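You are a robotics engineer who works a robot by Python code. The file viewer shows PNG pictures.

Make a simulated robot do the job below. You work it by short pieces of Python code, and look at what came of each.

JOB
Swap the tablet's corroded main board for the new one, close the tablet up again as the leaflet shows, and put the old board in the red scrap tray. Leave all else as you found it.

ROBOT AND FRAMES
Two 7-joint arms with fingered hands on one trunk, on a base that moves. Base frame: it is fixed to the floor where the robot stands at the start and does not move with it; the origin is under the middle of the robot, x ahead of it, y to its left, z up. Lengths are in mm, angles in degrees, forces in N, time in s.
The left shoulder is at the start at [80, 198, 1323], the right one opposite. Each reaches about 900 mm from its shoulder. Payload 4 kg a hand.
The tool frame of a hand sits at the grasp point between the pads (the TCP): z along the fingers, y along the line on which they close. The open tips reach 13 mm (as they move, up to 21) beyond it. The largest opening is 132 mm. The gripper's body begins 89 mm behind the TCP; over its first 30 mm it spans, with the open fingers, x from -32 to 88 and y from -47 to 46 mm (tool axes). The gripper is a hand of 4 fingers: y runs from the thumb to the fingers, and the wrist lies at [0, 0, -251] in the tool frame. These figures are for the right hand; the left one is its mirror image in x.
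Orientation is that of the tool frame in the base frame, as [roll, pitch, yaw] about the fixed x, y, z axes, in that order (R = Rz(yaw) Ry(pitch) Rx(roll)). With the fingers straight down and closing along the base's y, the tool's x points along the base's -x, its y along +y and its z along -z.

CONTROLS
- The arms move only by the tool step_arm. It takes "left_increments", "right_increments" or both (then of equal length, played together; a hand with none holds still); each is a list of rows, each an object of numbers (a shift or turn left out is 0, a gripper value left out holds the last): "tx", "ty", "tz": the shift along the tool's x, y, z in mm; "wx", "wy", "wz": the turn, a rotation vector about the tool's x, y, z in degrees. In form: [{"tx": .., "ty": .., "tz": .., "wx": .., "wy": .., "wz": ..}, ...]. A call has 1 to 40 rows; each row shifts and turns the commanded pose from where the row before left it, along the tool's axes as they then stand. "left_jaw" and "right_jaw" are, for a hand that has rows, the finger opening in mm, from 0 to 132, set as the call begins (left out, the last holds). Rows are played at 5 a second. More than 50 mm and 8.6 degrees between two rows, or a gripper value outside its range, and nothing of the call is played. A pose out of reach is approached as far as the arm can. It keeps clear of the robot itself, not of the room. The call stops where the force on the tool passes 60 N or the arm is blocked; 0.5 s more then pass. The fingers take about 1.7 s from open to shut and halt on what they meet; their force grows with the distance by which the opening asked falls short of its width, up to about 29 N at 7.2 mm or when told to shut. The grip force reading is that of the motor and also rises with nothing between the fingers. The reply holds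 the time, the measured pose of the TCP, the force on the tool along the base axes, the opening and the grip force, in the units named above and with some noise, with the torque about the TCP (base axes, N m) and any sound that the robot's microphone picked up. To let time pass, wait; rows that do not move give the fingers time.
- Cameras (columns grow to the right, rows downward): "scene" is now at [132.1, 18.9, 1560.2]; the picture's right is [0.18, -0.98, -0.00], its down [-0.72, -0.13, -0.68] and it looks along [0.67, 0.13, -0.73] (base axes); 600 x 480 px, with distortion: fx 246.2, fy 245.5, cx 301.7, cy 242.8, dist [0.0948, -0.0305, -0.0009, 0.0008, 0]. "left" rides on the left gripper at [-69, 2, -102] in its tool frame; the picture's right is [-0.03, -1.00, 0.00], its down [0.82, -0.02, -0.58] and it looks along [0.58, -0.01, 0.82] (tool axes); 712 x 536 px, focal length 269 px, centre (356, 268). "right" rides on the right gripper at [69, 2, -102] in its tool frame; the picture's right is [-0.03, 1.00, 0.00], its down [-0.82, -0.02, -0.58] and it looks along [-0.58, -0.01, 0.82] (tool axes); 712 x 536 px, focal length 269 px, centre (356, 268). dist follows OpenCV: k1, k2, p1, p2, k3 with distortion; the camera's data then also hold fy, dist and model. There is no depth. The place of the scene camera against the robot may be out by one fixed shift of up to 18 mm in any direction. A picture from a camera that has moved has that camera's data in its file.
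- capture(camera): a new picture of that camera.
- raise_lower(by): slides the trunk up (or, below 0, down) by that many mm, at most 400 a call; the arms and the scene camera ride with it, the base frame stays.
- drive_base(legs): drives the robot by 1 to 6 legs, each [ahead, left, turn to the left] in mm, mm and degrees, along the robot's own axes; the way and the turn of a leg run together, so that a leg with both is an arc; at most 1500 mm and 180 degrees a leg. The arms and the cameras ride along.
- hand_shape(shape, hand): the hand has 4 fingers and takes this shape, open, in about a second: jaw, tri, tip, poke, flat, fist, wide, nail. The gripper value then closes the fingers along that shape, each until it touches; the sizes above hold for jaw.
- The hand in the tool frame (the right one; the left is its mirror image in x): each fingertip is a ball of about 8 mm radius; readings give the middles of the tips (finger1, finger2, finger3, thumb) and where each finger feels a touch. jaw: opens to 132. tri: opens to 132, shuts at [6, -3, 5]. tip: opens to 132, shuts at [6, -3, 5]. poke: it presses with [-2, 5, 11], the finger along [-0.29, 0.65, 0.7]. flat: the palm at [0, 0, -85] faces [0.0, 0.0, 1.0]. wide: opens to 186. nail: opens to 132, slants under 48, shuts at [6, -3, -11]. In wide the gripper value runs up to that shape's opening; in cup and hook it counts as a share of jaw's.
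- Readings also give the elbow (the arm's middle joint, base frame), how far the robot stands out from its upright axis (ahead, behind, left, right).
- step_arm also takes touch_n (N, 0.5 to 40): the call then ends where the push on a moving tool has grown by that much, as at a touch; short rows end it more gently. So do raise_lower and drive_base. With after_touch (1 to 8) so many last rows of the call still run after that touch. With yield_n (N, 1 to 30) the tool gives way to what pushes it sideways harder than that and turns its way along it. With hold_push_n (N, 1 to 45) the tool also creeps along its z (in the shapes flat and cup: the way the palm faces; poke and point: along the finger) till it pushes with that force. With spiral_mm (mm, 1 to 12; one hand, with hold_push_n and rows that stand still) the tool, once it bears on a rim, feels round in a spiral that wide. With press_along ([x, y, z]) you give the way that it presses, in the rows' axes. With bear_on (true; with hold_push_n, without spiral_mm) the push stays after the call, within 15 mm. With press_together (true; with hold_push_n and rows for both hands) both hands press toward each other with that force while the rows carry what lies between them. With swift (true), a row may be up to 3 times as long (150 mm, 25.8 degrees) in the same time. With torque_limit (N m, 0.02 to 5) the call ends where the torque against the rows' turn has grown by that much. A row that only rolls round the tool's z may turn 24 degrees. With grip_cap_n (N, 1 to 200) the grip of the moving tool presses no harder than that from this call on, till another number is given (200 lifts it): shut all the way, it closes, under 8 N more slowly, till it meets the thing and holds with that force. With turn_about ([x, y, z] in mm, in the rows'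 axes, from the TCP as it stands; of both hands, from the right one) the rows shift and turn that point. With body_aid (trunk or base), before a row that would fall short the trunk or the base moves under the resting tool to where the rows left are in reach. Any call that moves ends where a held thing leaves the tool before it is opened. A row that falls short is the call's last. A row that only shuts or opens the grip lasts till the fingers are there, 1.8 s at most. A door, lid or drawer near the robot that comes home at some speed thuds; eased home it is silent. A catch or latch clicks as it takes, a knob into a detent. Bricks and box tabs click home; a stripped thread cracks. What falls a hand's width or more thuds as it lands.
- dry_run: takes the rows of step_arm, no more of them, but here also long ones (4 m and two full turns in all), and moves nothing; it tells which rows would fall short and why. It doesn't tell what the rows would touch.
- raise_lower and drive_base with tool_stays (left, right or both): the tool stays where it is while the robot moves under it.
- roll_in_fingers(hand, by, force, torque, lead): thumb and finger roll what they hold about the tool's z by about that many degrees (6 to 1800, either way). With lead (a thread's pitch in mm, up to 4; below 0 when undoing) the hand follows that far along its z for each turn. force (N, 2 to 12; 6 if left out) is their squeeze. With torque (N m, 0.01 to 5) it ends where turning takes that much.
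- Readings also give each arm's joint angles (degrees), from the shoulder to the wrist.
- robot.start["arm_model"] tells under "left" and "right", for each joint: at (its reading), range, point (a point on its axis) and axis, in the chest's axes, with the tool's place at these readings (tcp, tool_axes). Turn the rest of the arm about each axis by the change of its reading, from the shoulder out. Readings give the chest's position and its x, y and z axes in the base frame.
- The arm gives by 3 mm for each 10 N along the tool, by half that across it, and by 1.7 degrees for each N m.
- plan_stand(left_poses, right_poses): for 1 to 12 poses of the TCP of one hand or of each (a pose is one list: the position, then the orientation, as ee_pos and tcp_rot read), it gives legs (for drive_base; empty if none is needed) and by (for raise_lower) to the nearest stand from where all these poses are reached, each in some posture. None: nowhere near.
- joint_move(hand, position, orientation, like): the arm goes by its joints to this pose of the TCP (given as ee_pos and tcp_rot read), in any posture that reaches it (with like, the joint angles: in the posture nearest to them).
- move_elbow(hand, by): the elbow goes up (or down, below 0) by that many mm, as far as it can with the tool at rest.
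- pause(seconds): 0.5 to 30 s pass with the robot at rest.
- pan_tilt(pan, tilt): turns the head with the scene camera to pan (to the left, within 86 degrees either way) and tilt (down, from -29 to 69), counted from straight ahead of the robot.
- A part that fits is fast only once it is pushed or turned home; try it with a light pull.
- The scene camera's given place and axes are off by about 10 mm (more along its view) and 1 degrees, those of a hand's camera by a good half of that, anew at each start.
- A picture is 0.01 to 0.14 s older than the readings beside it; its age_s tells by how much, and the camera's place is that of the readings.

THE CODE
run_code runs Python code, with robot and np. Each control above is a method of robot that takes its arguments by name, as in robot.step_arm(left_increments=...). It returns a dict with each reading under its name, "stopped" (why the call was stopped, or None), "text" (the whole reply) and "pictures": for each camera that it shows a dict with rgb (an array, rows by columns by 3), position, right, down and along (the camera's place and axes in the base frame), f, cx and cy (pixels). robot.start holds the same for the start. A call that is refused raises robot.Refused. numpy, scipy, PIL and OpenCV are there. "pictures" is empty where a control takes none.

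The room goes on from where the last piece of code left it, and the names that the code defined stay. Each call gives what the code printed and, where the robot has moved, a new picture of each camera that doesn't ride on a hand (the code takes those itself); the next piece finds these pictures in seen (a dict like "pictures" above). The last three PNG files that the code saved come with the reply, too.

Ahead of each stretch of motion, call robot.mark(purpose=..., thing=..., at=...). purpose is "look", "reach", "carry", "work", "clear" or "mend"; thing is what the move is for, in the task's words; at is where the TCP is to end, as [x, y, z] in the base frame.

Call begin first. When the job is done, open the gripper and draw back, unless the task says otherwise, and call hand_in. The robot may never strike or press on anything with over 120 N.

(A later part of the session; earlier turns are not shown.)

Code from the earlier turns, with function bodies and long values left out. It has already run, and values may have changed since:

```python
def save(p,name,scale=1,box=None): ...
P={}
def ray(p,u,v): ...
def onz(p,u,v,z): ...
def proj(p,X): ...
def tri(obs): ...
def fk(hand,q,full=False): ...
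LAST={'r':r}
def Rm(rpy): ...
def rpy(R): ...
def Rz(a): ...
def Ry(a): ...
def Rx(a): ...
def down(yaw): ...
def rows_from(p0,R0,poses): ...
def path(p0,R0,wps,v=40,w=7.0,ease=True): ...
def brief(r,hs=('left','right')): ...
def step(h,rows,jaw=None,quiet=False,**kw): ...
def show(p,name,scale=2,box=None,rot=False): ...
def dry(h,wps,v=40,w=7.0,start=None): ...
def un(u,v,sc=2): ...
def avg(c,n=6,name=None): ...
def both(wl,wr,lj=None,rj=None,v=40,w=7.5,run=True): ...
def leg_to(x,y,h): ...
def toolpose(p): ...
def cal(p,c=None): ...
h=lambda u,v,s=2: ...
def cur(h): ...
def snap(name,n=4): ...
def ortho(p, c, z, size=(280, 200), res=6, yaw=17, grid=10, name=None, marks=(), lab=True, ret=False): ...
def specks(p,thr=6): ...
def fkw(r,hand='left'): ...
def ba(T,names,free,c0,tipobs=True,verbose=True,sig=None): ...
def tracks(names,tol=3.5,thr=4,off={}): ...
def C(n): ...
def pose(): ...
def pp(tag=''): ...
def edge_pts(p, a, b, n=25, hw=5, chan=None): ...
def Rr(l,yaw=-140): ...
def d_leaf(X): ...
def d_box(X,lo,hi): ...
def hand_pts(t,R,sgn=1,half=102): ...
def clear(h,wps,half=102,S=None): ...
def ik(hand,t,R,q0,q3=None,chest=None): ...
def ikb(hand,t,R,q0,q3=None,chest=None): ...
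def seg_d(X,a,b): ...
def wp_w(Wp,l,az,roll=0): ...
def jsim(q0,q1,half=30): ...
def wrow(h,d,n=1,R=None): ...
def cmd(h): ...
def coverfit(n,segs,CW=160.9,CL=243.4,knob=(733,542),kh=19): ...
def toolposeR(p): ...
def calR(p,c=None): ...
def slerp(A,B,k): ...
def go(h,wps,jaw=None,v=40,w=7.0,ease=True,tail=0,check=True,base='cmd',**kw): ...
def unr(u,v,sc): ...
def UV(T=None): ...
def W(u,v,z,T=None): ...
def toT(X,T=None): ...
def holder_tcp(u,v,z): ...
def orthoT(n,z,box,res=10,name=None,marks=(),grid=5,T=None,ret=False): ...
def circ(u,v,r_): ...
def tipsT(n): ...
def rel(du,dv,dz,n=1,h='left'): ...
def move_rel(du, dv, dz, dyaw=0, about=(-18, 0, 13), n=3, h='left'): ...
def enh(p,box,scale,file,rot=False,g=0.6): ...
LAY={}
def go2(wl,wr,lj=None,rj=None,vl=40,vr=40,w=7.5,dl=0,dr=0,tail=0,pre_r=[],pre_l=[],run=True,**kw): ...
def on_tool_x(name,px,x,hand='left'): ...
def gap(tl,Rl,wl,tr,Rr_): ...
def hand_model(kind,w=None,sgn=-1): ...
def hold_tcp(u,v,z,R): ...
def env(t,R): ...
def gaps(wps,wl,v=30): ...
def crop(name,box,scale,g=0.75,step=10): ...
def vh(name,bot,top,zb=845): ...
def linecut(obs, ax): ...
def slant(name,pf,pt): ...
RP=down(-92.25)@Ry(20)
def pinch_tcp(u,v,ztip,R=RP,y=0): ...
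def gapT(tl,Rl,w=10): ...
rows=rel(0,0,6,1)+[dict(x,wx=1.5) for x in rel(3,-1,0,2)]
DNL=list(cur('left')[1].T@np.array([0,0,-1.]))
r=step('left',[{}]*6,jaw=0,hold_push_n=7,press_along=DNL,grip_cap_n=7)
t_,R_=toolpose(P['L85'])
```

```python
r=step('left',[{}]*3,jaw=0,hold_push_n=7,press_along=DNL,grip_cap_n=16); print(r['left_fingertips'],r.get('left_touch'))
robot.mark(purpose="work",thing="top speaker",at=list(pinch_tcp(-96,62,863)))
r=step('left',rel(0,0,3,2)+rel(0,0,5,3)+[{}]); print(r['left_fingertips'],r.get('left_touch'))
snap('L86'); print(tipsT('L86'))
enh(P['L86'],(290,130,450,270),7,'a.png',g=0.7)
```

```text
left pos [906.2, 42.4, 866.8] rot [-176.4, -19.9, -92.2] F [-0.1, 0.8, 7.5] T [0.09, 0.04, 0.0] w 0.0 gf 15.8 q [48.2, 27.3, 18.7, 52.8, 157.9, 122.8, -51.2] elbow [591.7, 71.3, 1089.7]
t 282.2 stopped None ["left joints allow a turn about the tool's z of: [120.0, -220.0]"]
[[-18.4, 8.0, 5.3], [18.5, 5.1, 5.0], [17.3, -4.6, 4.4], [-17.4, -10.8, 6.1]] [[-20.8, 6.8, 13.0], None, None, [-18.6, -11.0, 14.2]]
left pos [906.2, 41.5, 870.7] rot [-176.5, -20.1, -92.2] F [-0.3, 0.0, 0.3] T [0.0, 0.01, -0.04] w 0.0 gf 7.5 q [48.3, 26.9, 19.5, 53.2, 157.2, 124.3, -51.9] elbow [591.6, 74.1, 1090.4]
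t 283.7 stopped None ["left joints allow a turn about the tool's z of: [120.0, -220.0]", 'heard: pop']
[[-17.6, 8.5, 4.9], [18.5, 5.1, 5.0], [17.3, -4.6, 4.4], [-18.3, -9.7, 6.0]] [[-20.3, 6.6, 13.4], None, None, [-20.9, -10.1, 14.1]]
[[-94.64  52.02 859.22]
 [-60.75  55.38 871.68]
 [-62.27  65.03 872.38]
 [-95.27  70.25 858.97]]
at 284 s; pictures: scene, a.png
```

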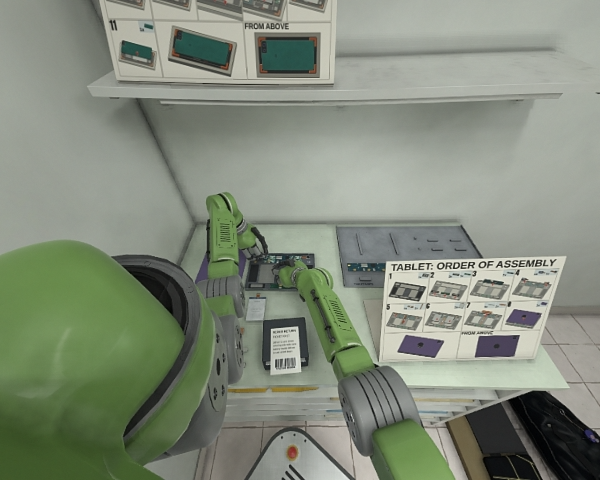

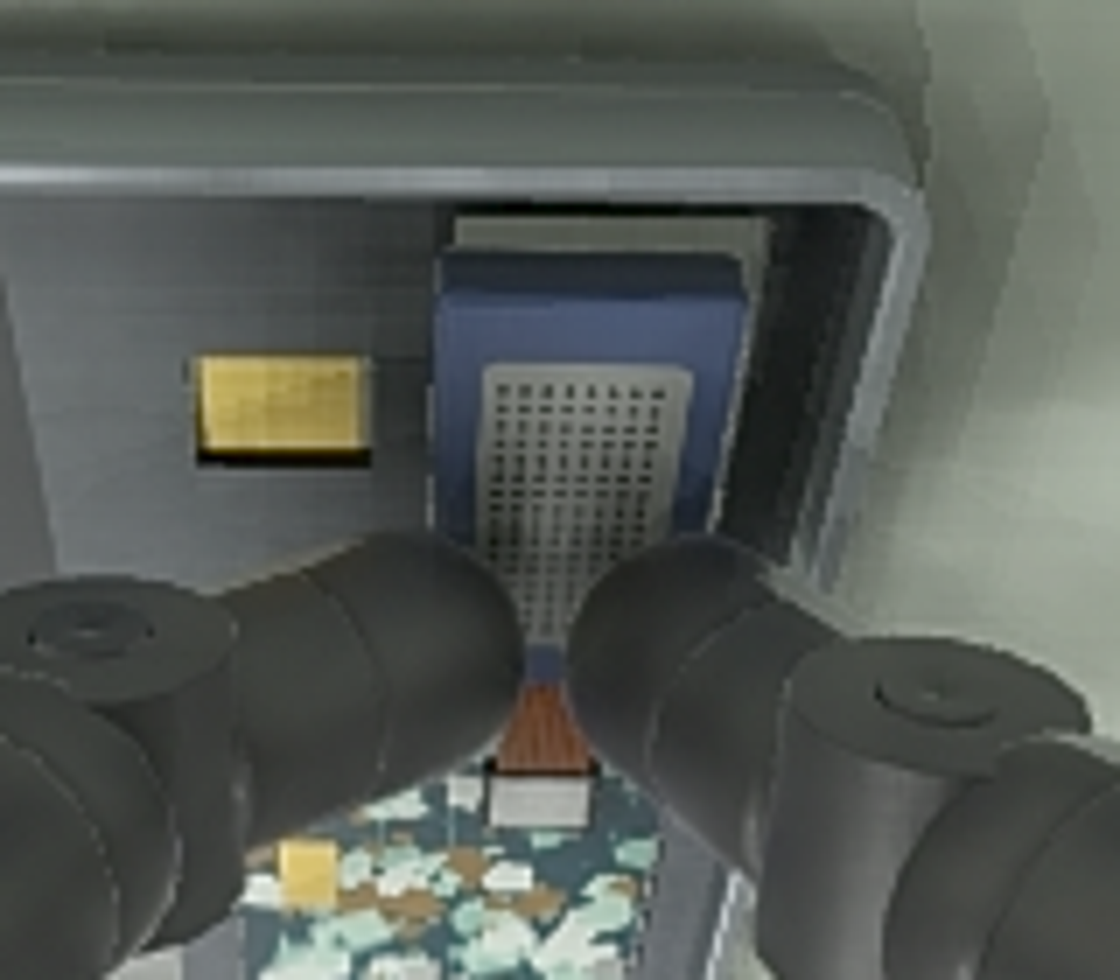

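```python
P['spk_held']=P['L86']
p0=cmd('left'); R0=cur('left')[1]
E=np.array([808,175,863.5])-R0@np.array([-18,0,5.]); print(p0,E)
robot.mark(purpose="carry",thing="top speaker",at=list(E-[0,0,5]))
r=go('left',[(p0+[-1,0,8],None),(p0+[-40,45,10],None),(E+[4,-5,2],None),(E,None)],v=24); print(r['left_fingertips'],r.get('left_touch'))
if not r['stopped']:
    r=step('left',rel(0,0,-10,5),touch_n=1.2); print(r['left_fingertips'],r.get('left_touch'))
snap('L87',3); show(P['L87'],'a.png',2)
```

```text
[906.59  41.48 870.26] [807.09 159.82 874.35]
left pos [806.6, 159.8, 871.7] rot [-176.5, -20.2, -92.2] F [0.0, -0.9, -0.1] T [-0.02, -0.02, 0.01] w 0.0 gf 7.1 q [64.7, 9.2, 33.4, 61.7, 144.9, 142.3, -78.0] elbow [522.7, 112.0, 1065.6]
t 285.9 stopped None ["left joints allow a turn about the tool's z of: [100.0, -250.0]"]
[[-17.6, 8.5, 4.9], [18.5, 5.1, 5.0], [17.3, -5.7, 4.6], [-18.3, -9.7, 6.0]] [[-20.0, 6.6, 13.7], None, None, [-19.9, -10.5, 13.3]]
left pos [806.9, 160.6, 867.5] rot [-176.5, -20.2, -92.2] F [0.5, -0.6, 1.4] T [0.06, 0.04, -0.04] w 0.0 gf 7.7 q [64.7, 9.7, 32.6, 61.5, 145.5, 141.2, -77.4] elbow [520.6, 109.5, 1064.6]
t 287.6 stopped stopped in row 5 (left hand): the force on the tool changed by as much as was asked; the commanded pose now lies on the row's line, as far along as the tool got ["left joints allow a turn about the tool's z of: [100.0, -250.0]", "stopped in row 5 (left hand): the force on the tool changed by as much as was asked; the commanded pose now lies on the row's line, as far along as the tool got"]
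[[-17.7, 9.3, 5.8], [18.5, 5.1, 5.0], [17.3, -5.7, 4.6], [-18.3, -9.7, 6.0]] [[-20.0, 7.4, 14.2], None, None, [-20.7, -10.3, 14.6]]
at 288 s; pictures: scene, a.png
```

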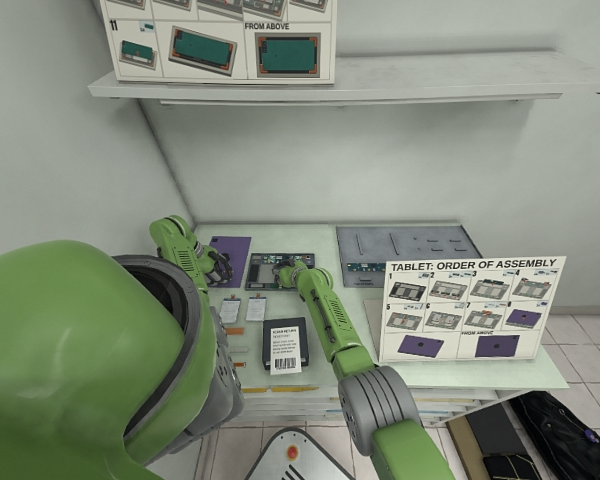

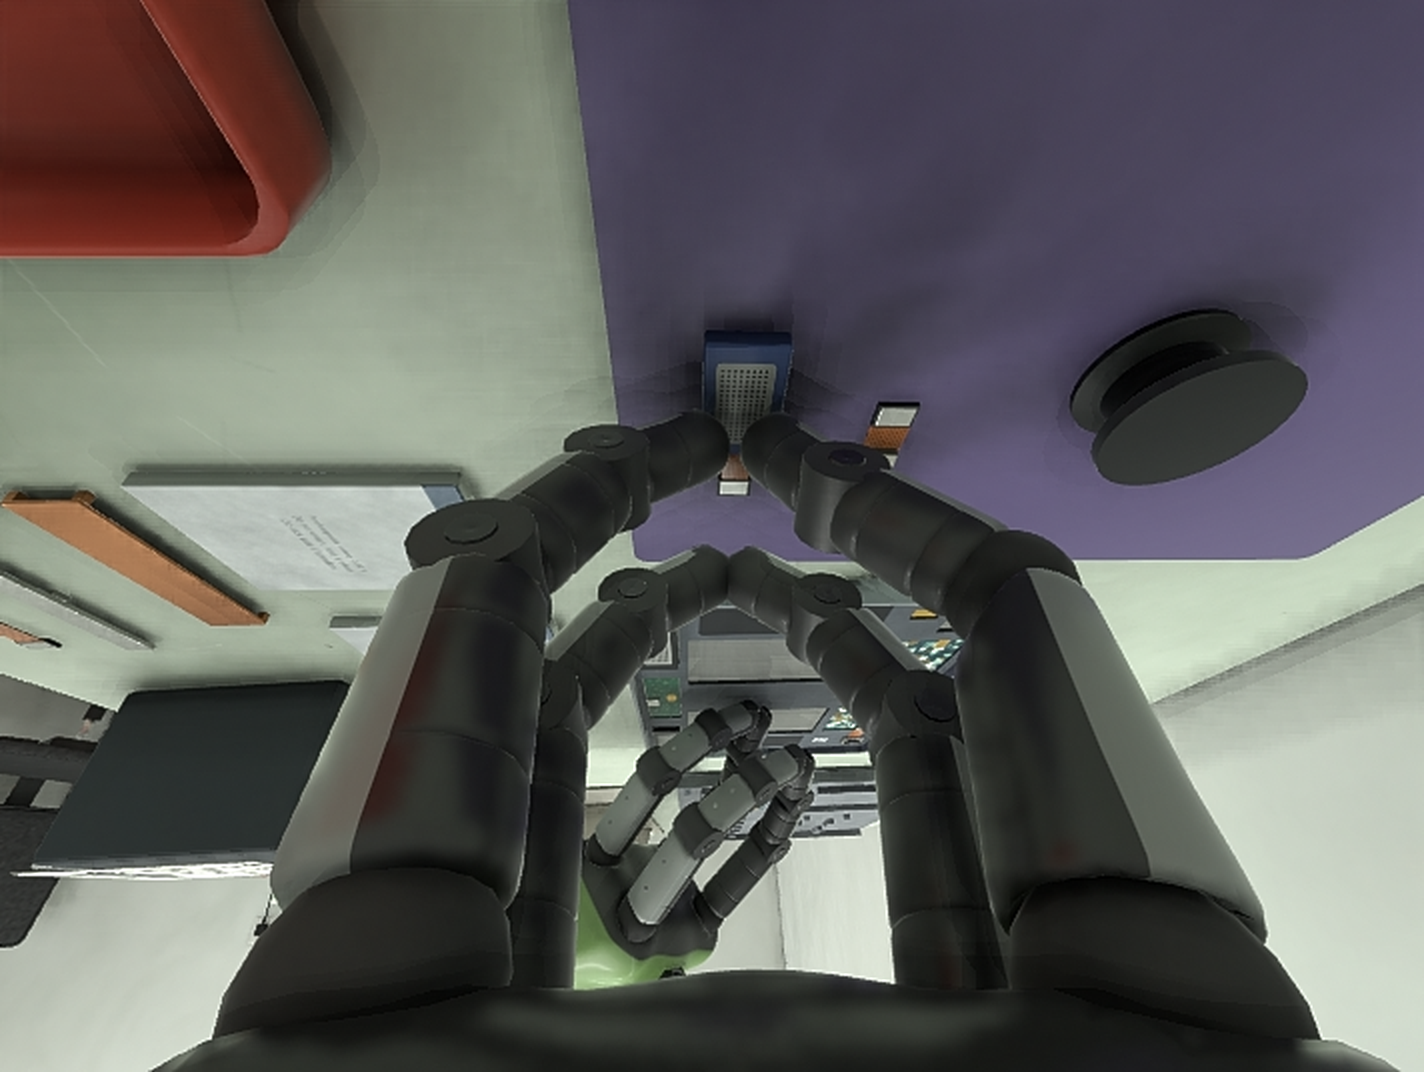

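```python
LAY['spk']=(cmd('left'),cur('left')[1])
RP1=RP@Rx(1.5)
Tc=pinch_tcp(94,57.8,863,RP1); p0=cmd('left')
wps=[(p0+[6,-6,22],None),((905,50,897),RP1),((932,-40,895),None),((924,-120,890),None),(Tc+[3,3,6],None),(Tc,None)]
g=[gapT(p_,R_,14) for p_,R_ in path(p0,cur('left')[1],wps,40,7)]; print(g,Tc,dry('left',wps))
if min(g)>6:
    robot.mark(purpose="clear",thing="top speaker",at=list(p0+[0,0,10]))
    r=step('left',[{}]*1+rel(0,0,1,1)+rel(0,0,7,1),jaw=14,grip_cap_n=200)
    snap('L88',2)
    robot.mark(purpose="reach",thing="camera module",at=list(Tc-[0,0,8]))
    r=go('left',wps,v=42,tail=1)
    snap('L89'); print(P['L89']['tips'],tipsT('L89')); show(P['L89'],'a.png',2)
    orthoT('L89',847.5,(50,130,30,90),14,'c.png',grid=5); show(P['L88'],'b.png',1.2)
```

```text
[134.5, 118.1, 96.4, 76.0, 59.2, 46.2, 40.2, 34.4, 26.2, 18.9, 9.2, 9.0] [ 896.44 -146.24  873.85] (12, 'every row is in reach')
left pos [806.9, 160.7, 875.6] rot [-176.6, -20.0, -92.2] F [0.0, 0.5, -1.1] T [0.03, 0.03, 0.01] w 14.2 gf 0.0 q [64.8, 9.0, 34.2, 61.7, 144.1, 143.2, -78.6] elbow [523.2, 106.4, 1065.2]
t 289.3 stopped None ["left joints allow a turn about the tool's z of: [100.0, -250.0]"]
left pos [897.8, -145.3, 875.5] rot [-178.9, -20.0, -92.3] F [0.4, -0.5, -0.8] T [-0.02, 0.01, -0.02] w 14.3 gf 0.1 q [28.0, 27.9, 17.0, 56.1, 159.5, 118.9, -29.5] elbow [592.6, -5.4, 1089.8]
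t 291.8 stopped None ["left joints allow a turn about the tool's z of: [140.0, -200.0]"]
[[-18.1  14.8   4.5]
 [ 18.7  14.9   5. ]
 [ 17.7 -14.8   4.8]
 [-18.3 -14.1   4.2]] [[ 92.16  44.54 863.78]
 [126.94  44.39 875.82]
 [125.77  74.08 876.25]
 [ 91.72  73.43 864.56]]
at 292 s; pictures: scene, a.png, c.png, b.png
```

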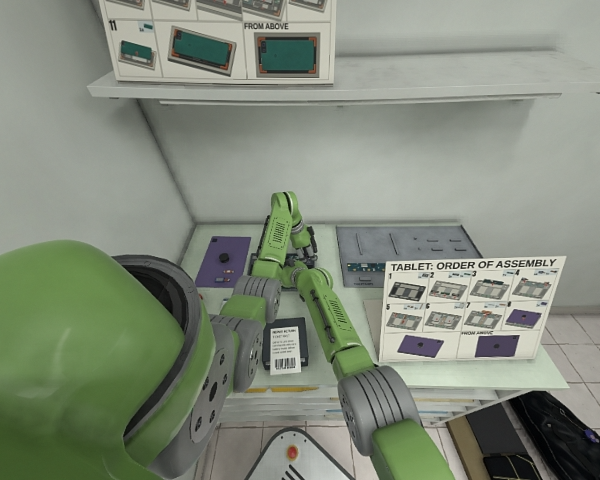

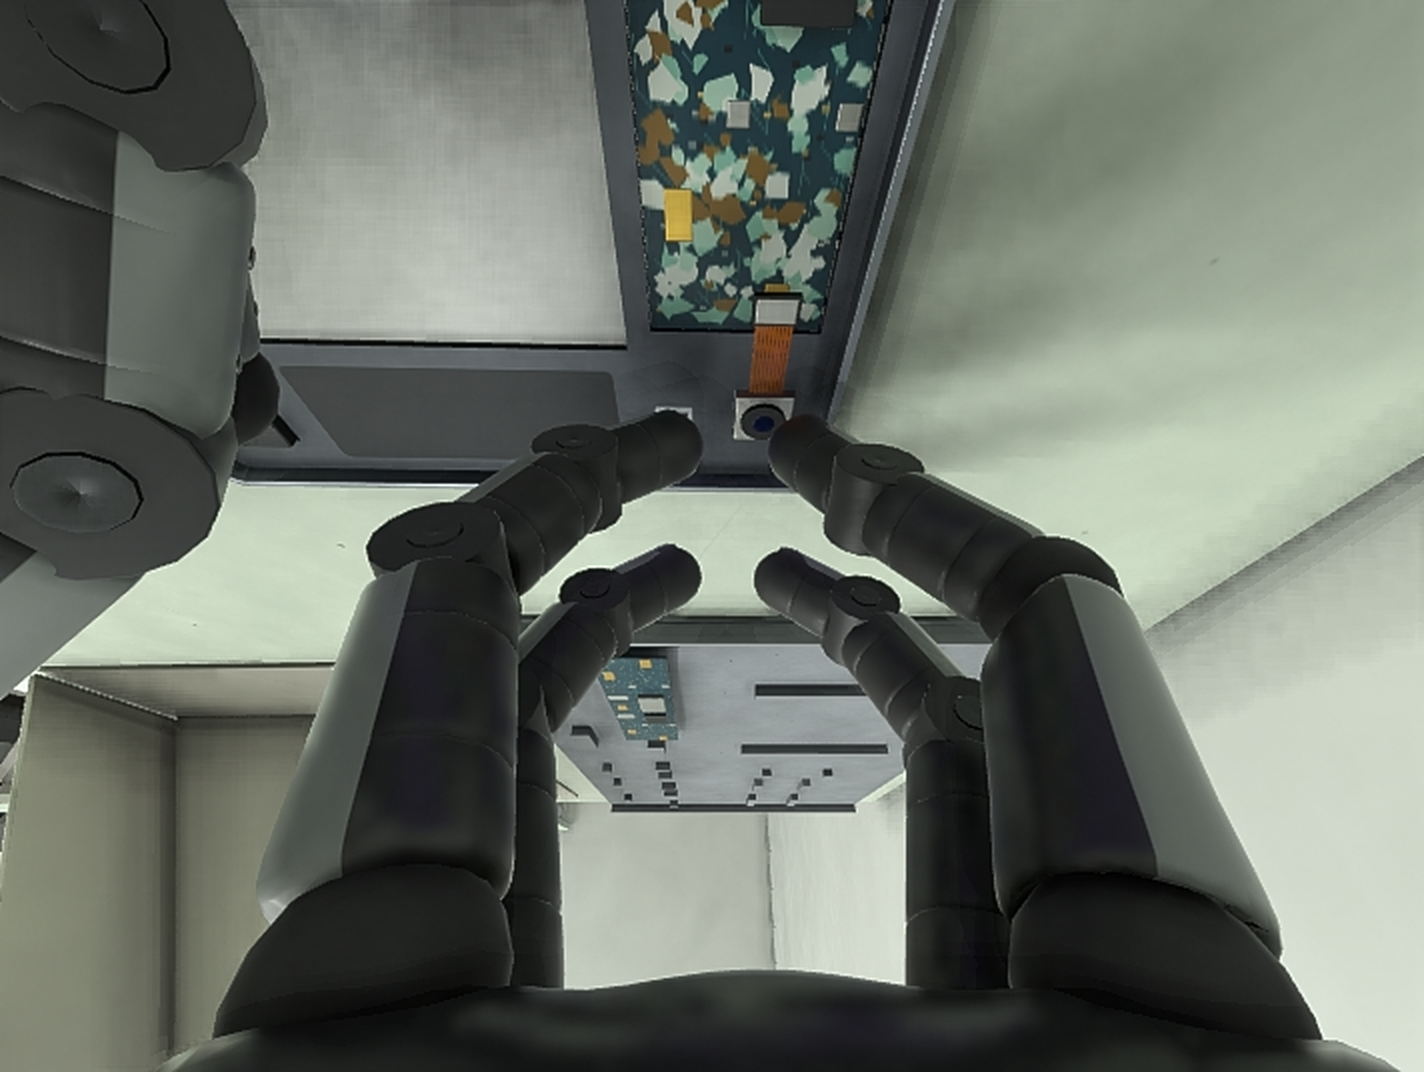

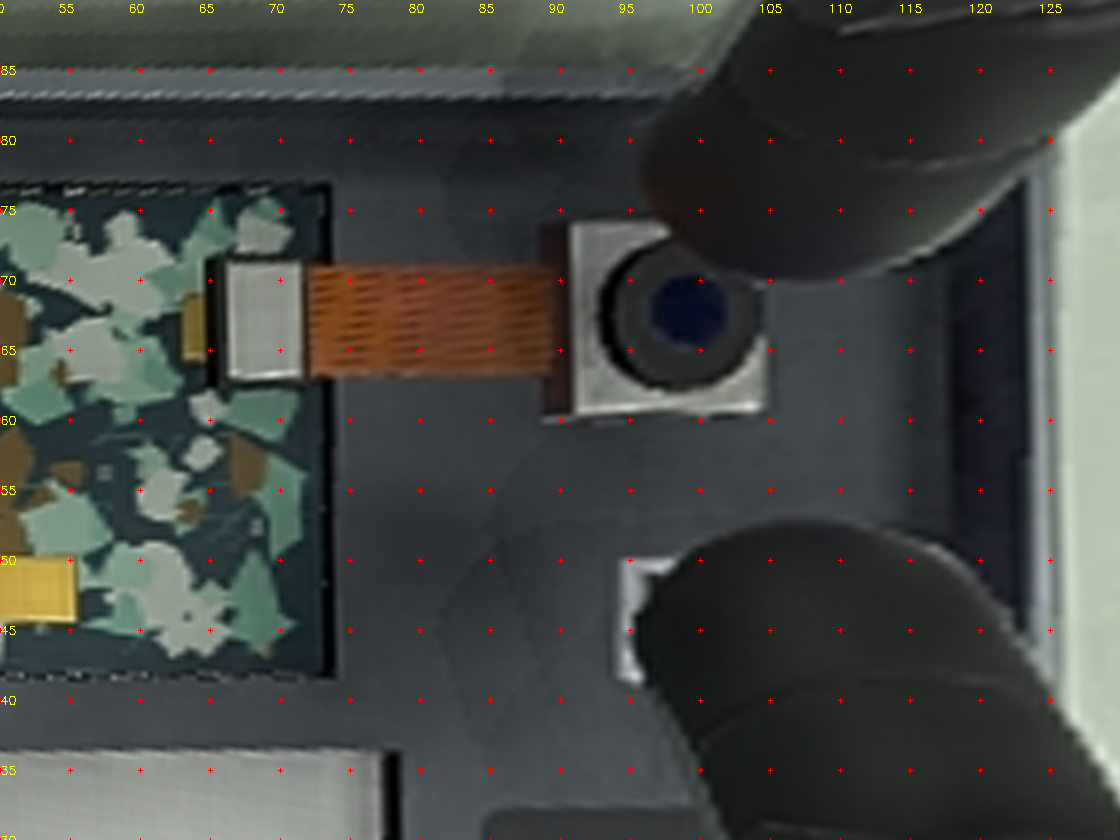

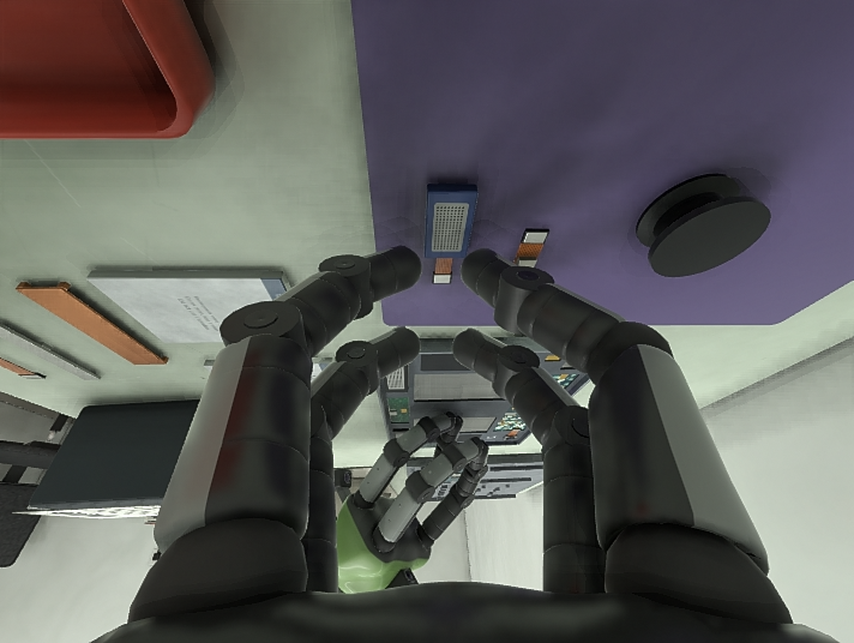

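```python
P['cam_ref']=P['L89']
DNL=list(cur('left')[1].T@np.array([0,0,-1.]))
r=step('left',rel(3.0,2.2,-4,2))
r=step('left',[{}]*6,hold_push_n=7,press_along=DNL); print(r['left_fingertips'],r.get('left_touch'))
def touchT(n):
    t_,R_=toolpose(P[n]); tc=LAST['r'].get('left_touch')
    return [None if x is None else toT(t_+R_@np.array(x)).round(1).tolist() for x in tc] if tc else None
snap('L90'); print(tipsT('L90'),touchT('L90'))
orthoT('L90',847.5,(50,130,30,90),14,'c.png',grid=5)
```

```text
left pos [898.8, -148.9, 871.3] rot [-178.9, -20.0, -92.2] F [0.2, 0.6, -0.1] T [-0.02, 0.01, -0.01] w 14.3 gf 0.0 q [27.6, 28.5, 16.2, 55.3, 160.2, 117.5, -28.6] elbow [595.6, -7.3, 1090.9]
t 292.7 stopped None ["left joints allow a turn about the tool's z of: [140.0, -200.0]"]
left pos [899.3, -148.7, 866.2] rot [-179.0, -20.0, -92.2] F [-1.4, 0.4, 8.4] T [0.14, 0.1, 0.03] w 15.0 gf 0.1 q [27.6, 29.1, 15.4, 54.5, 160.8, 116.2, -28.1] elbow [596.5, -10.7, 1088.8]
t 294.0 stopped None ["left joints allow a turn about the tool's z of: [140.0, -200.0]"]
[[-18.1, 14.8, 4.5], [18.7, 14.9, 5.0], [17.7, -14.8, 4.8], [-18.3, -14.1, 4.2]] [[-22.4, 12.8, 13.6], None, None, [-21.3, -15.4, 12.6]]
[[ 94.79  44.98 854.59]
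 [129.55  44.92 866.68]
 [128.31  74.61 867.09]
 [ 94.27  73.87 855.36]] [[93.8, 47.2, 844.6], None, None, [94.3, 75.3, 846.5]]
at 294 s; pictures: scene, c.png
```

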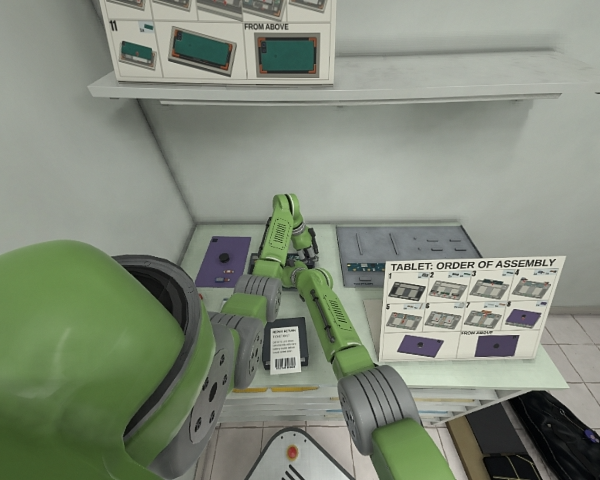

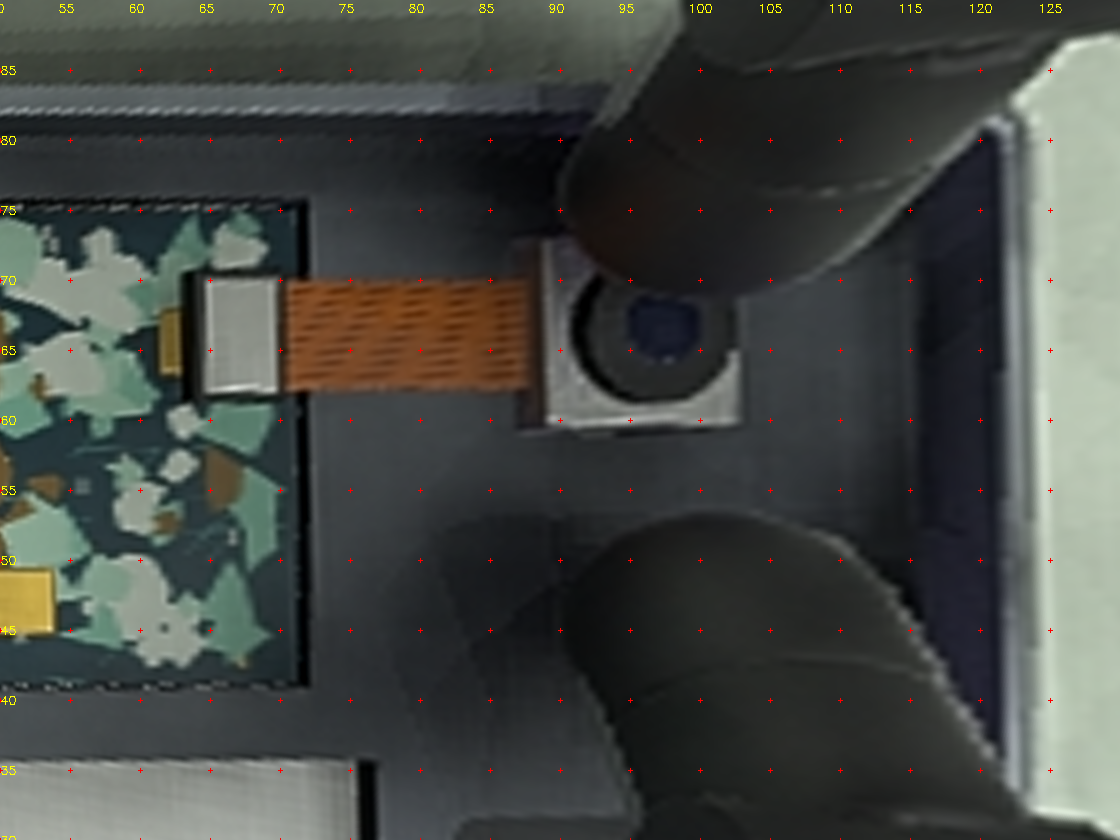

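```python
r=step('left',rel(0,3,0,2)+[{}]*4,jaw=0,hold_push_n=6,press_along=DNL,grip_cap_n=7); print(r['left_fingertips'],r.get('left_touch'))
snap('L91'); print(tipsT('L91'),touchT('L91'))
orthoT('L91',847.5,(50,130,30,90),14,'c.png',grid=5)
```

```text
left pos [902.4, -147.7, 867.4] rot [-178.4, -19.9, -92.4] F [1.8, 0.2, 5.5] T [0.09, -0.09, -0.02] w 0.2 gf 6.5 q [27.6, 29.7, 15.1, 54.1, 161.1, 115.7, -28.2] elbow [597.9, -8.2, 1090.8]
t 295.4 stopped None ["left joints allow a turn about the tool's z of: [140.0, -200.0]"]
[[-18.8, 7.3, 6.3], [17.7, 4.6, 5.4], [18.3, -6.3, 4.6], [-17.4, -7.0, 6.7]] [[-20.7, 3.4, 12.7], None, None, [-18.7, -6.4, 12.4]]
[[ 93.94  57.63 854.53]
 [127.93  60.2  867.88]
 [128.16  71.07 869.11]
 [ 95.3   71.93 855.  ]] [[94.3, 61.7, 848.0], None, None, [96.0, 71.5, 849.2]]
at 295 s; pictures: scene, c.png
```

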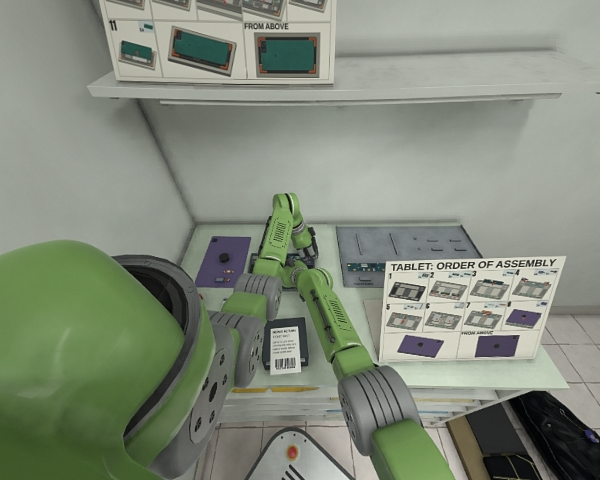

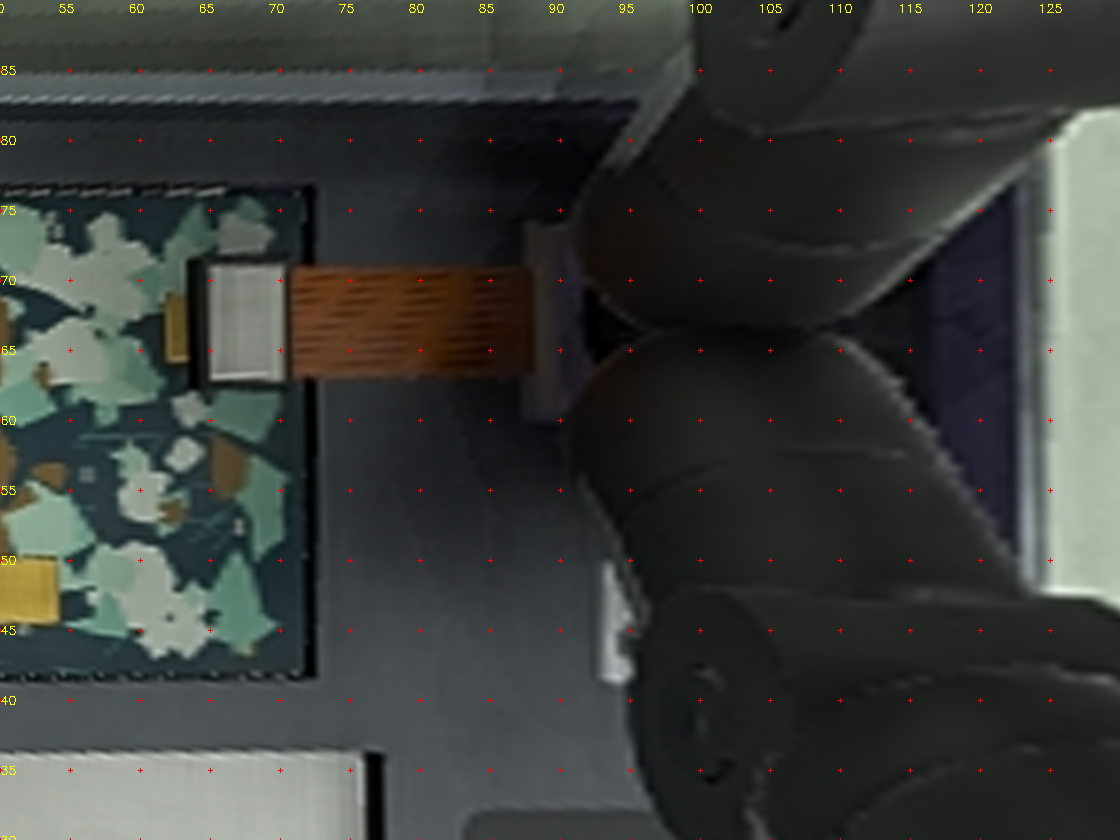

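```python
r=step('left',[{}]*2,jaw=0,hold_push_n=6,press_along=DNL,grip_cap_n=16); print(r['left_fingertips'],r.get('left_touch'))
robot.mark(purpose="work",thing="camera module",at=list(cur('left')[0]+[0,0,6]))
r=step('left',rel(0,0,3,2)+rel(0,0,5,3)+[{}]); print(r['left_fingertips'],r.get('left_touch'))
snap('L92'); print(tipsT('L92'),touchT('L92'))
enh(P['L92'],(290,110,450,270),6,'a.png',g=0.7)
```

```text
left pos [902.7, -147.9, 867.2] rot [-178.5, -19.8, -92.3] F [1.2, 1.9, 7.1] T [0.12, -0.05, 0.02] w 0.2 gf 16.0 q [27.6, 30.0, 15.0, 53.8, 161.1, 115.5, -28.0] elbow [596.4, -8.0, 1092.2]
t 296.3 stopped None ["left joints allow a turn about the tool's z of: [140.0, -200.0]"]
[[-18.8, 7.3, 6.3], [18.1, 4.8, 4.2], [18.1, -5.6, 4.7], [-17.4, -7.0, 6.7]] [[-20.2, 4.8, 13.5], None, None, [-18.6, -6.9, 13.1]]
left pos [901.5, -146.6, 870.6] rot [-178.7, -19.8, -92.3] F [0.6, 0.1, -0.1] T [0.02, 0.03, 0.01] w 0.2 gf 7.6 q [27.6, 29.0, 15.9, 54.9, 160.4, 116.9, -28.4] elbow [593.3, -10.2, 1091.6]
t 298.1 stopped None ["left joints allow a turn about the tool's z of: [140.0, -200.0]", 'heard: pop']
[[-18.8, 7.3, 6.3], [17.6, 5.0, 5.1], [17.8, -6.3, 4.6], [-18.5, -5.8, 5.9]] [[-20.0, 4.7, 12.7], None, None, [-20.7, -7.0, 13.3]]
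[[ 96.01  55.91 857.35]
 [129.84  58.12 870.85]
 [129.78  69.41 871.65]
 [ 96.07  68.99 858.12]] [[97.0, 58.7, 851.0], None, None, [96.5, 70.4, 850.4]]
at 298 s; pictures: scene, a.png
```

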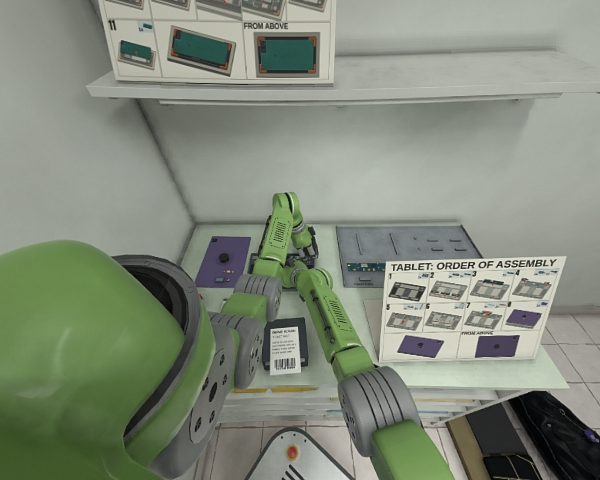

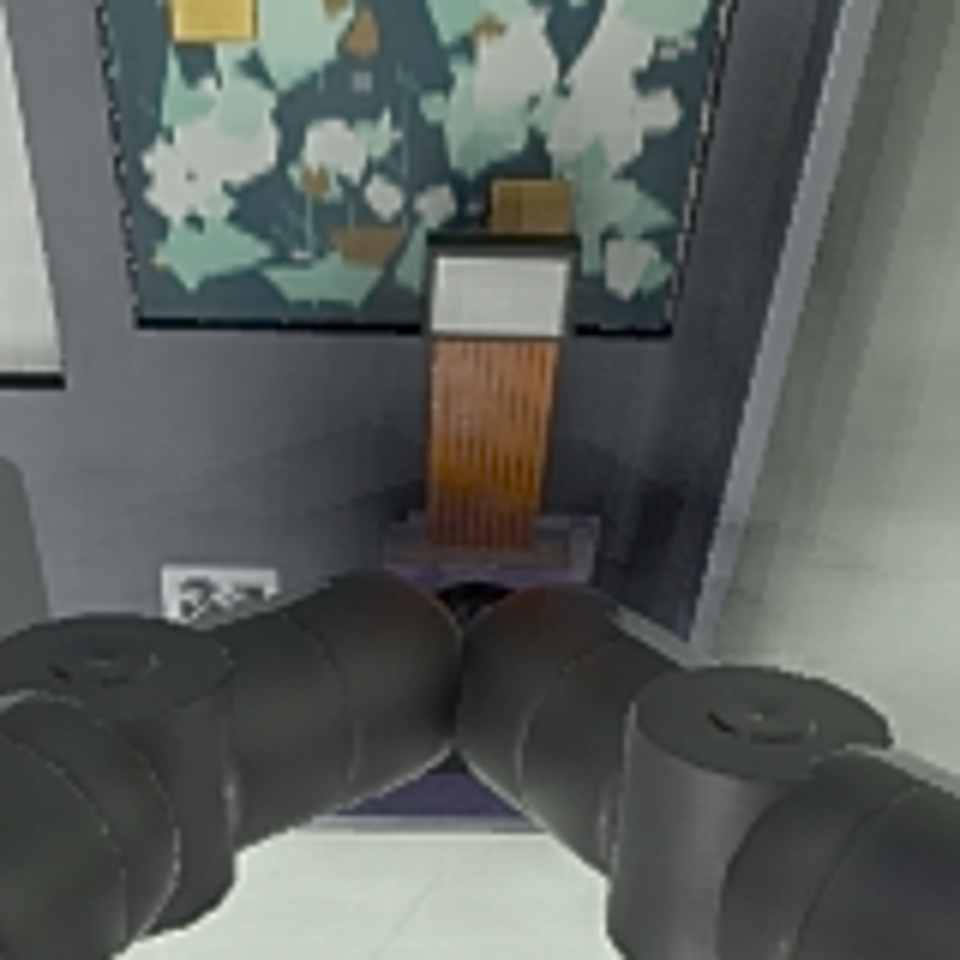

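```python
p=snap('L93'); show(p,'a.png',1.6)
s=avg('scene',4,'S93'); show(s,'b.png',2)
r=avg('right',4,'R93'); show(r,'c.png',1.6)
```

```text
at 298 s; pictures: a.png, b.png, c.png
```

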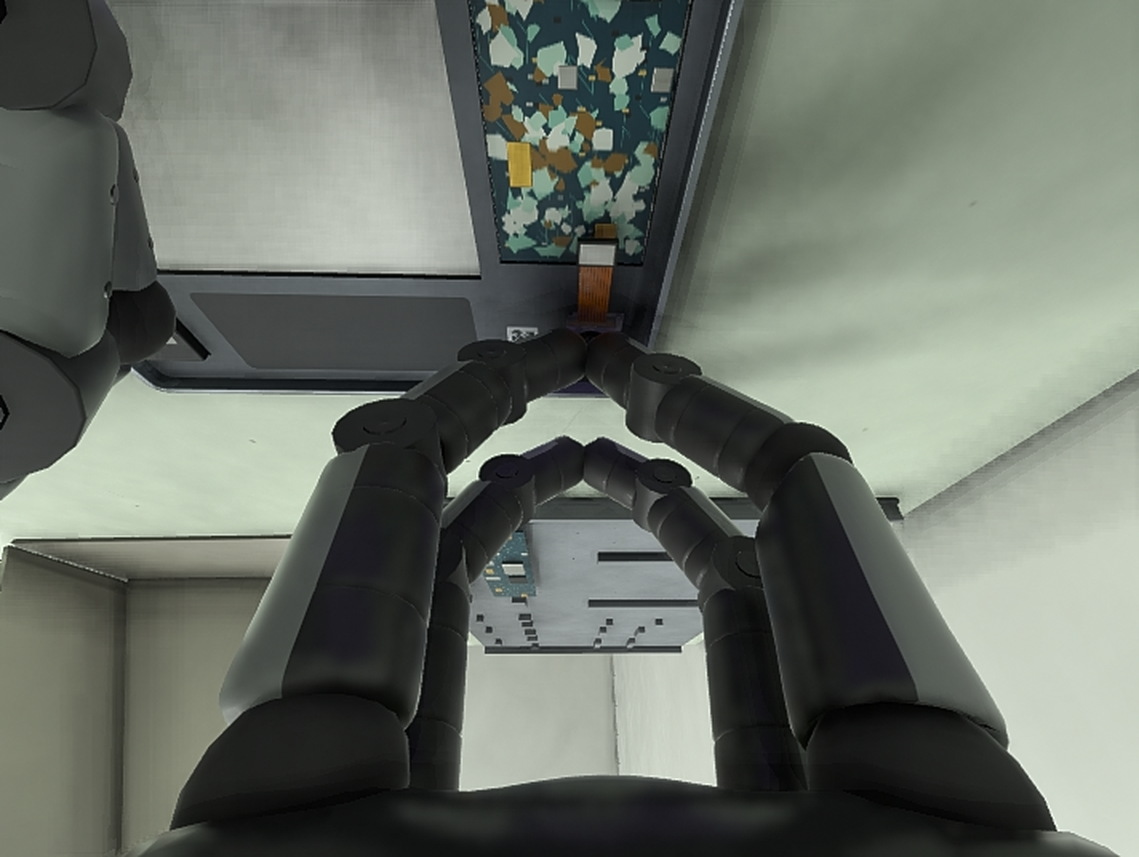

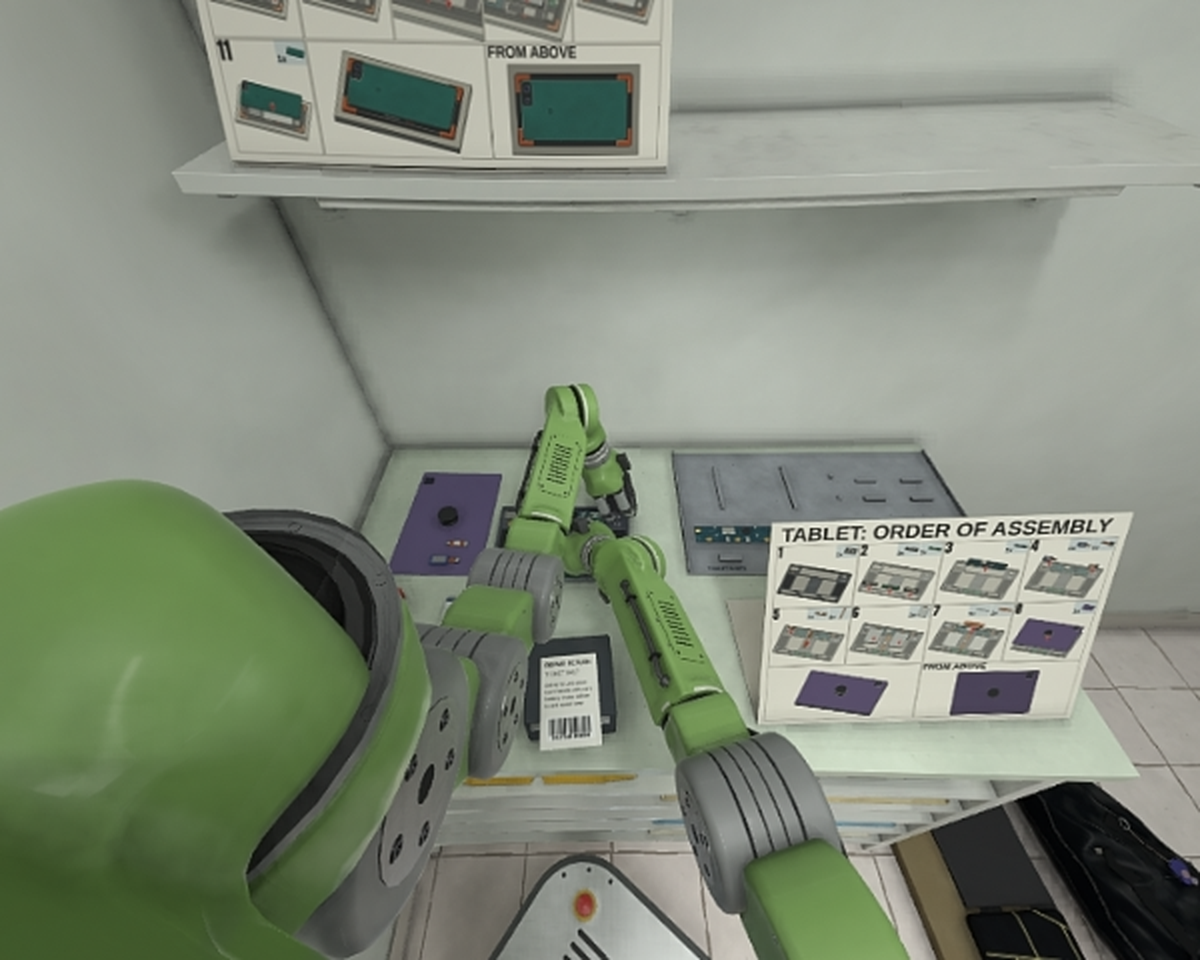

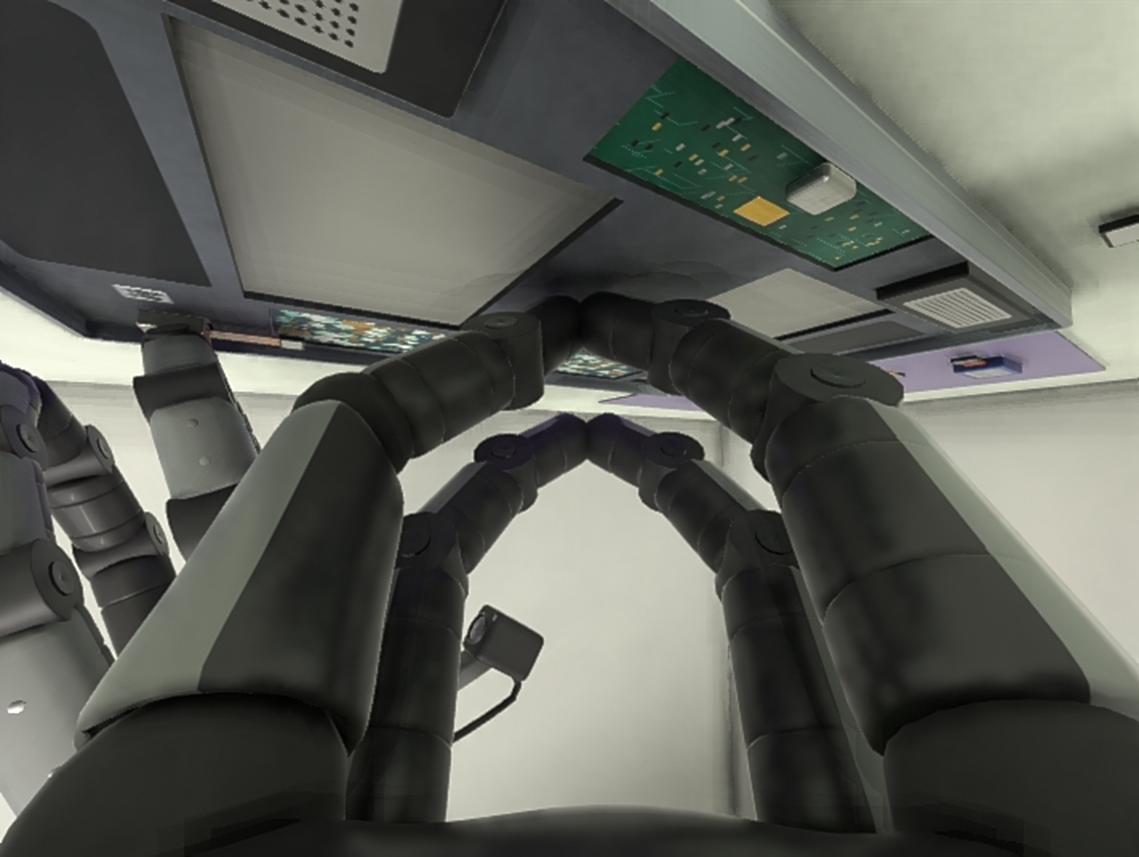

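```python
P['cam_held']=P['L93']
enh(P['L93'],(300,120,440,280),7,'a.png')
enh(P['R93'],(60,160,220,260),7,'b.png')
t,R=cur('left'); print(t,cmd('left'))
Rc=R
tgt=np.array([872,150,0.])-Rc@np.array([-18,0,5.]); tgt[2]=877
wps=[(cmd('left')+[2,2,12],Rc),((924,-120,892),Rc),((932,-40,897),Rc),((908,50,897),Rc),(tgt+[0,-10,8],Rc),(tgt,Rc)]
print(tgt,dry('left',wps,v=25))
print([gapT(p_,R_,2) for p_,R_ in path(cmd('left'),R,wps,25,7)])
print(LAY['spk'])
```

```text
[ 901.7  -148.77  869.8 ] [ 901.47 -148.84  871.31]
[871.26 134.77 877.  ] (15, 'every row is in reach')
[16.8, 17.7, 23.2, 27.9, 34.2, 39.4, 43.0, 46.2, 51.0, 60.0, 69.5, 80.8, 96.9, 112.3, 119.2]
(array([807.25, 159.54, 867.02]), array([[-0.04, -1.  ,  0.05],
       [-0.94,  0.02, -0.34],
       [ 0.34, -0.06, -0.94]]))
at 298 s; pictures: scene, a.png, b.png
```

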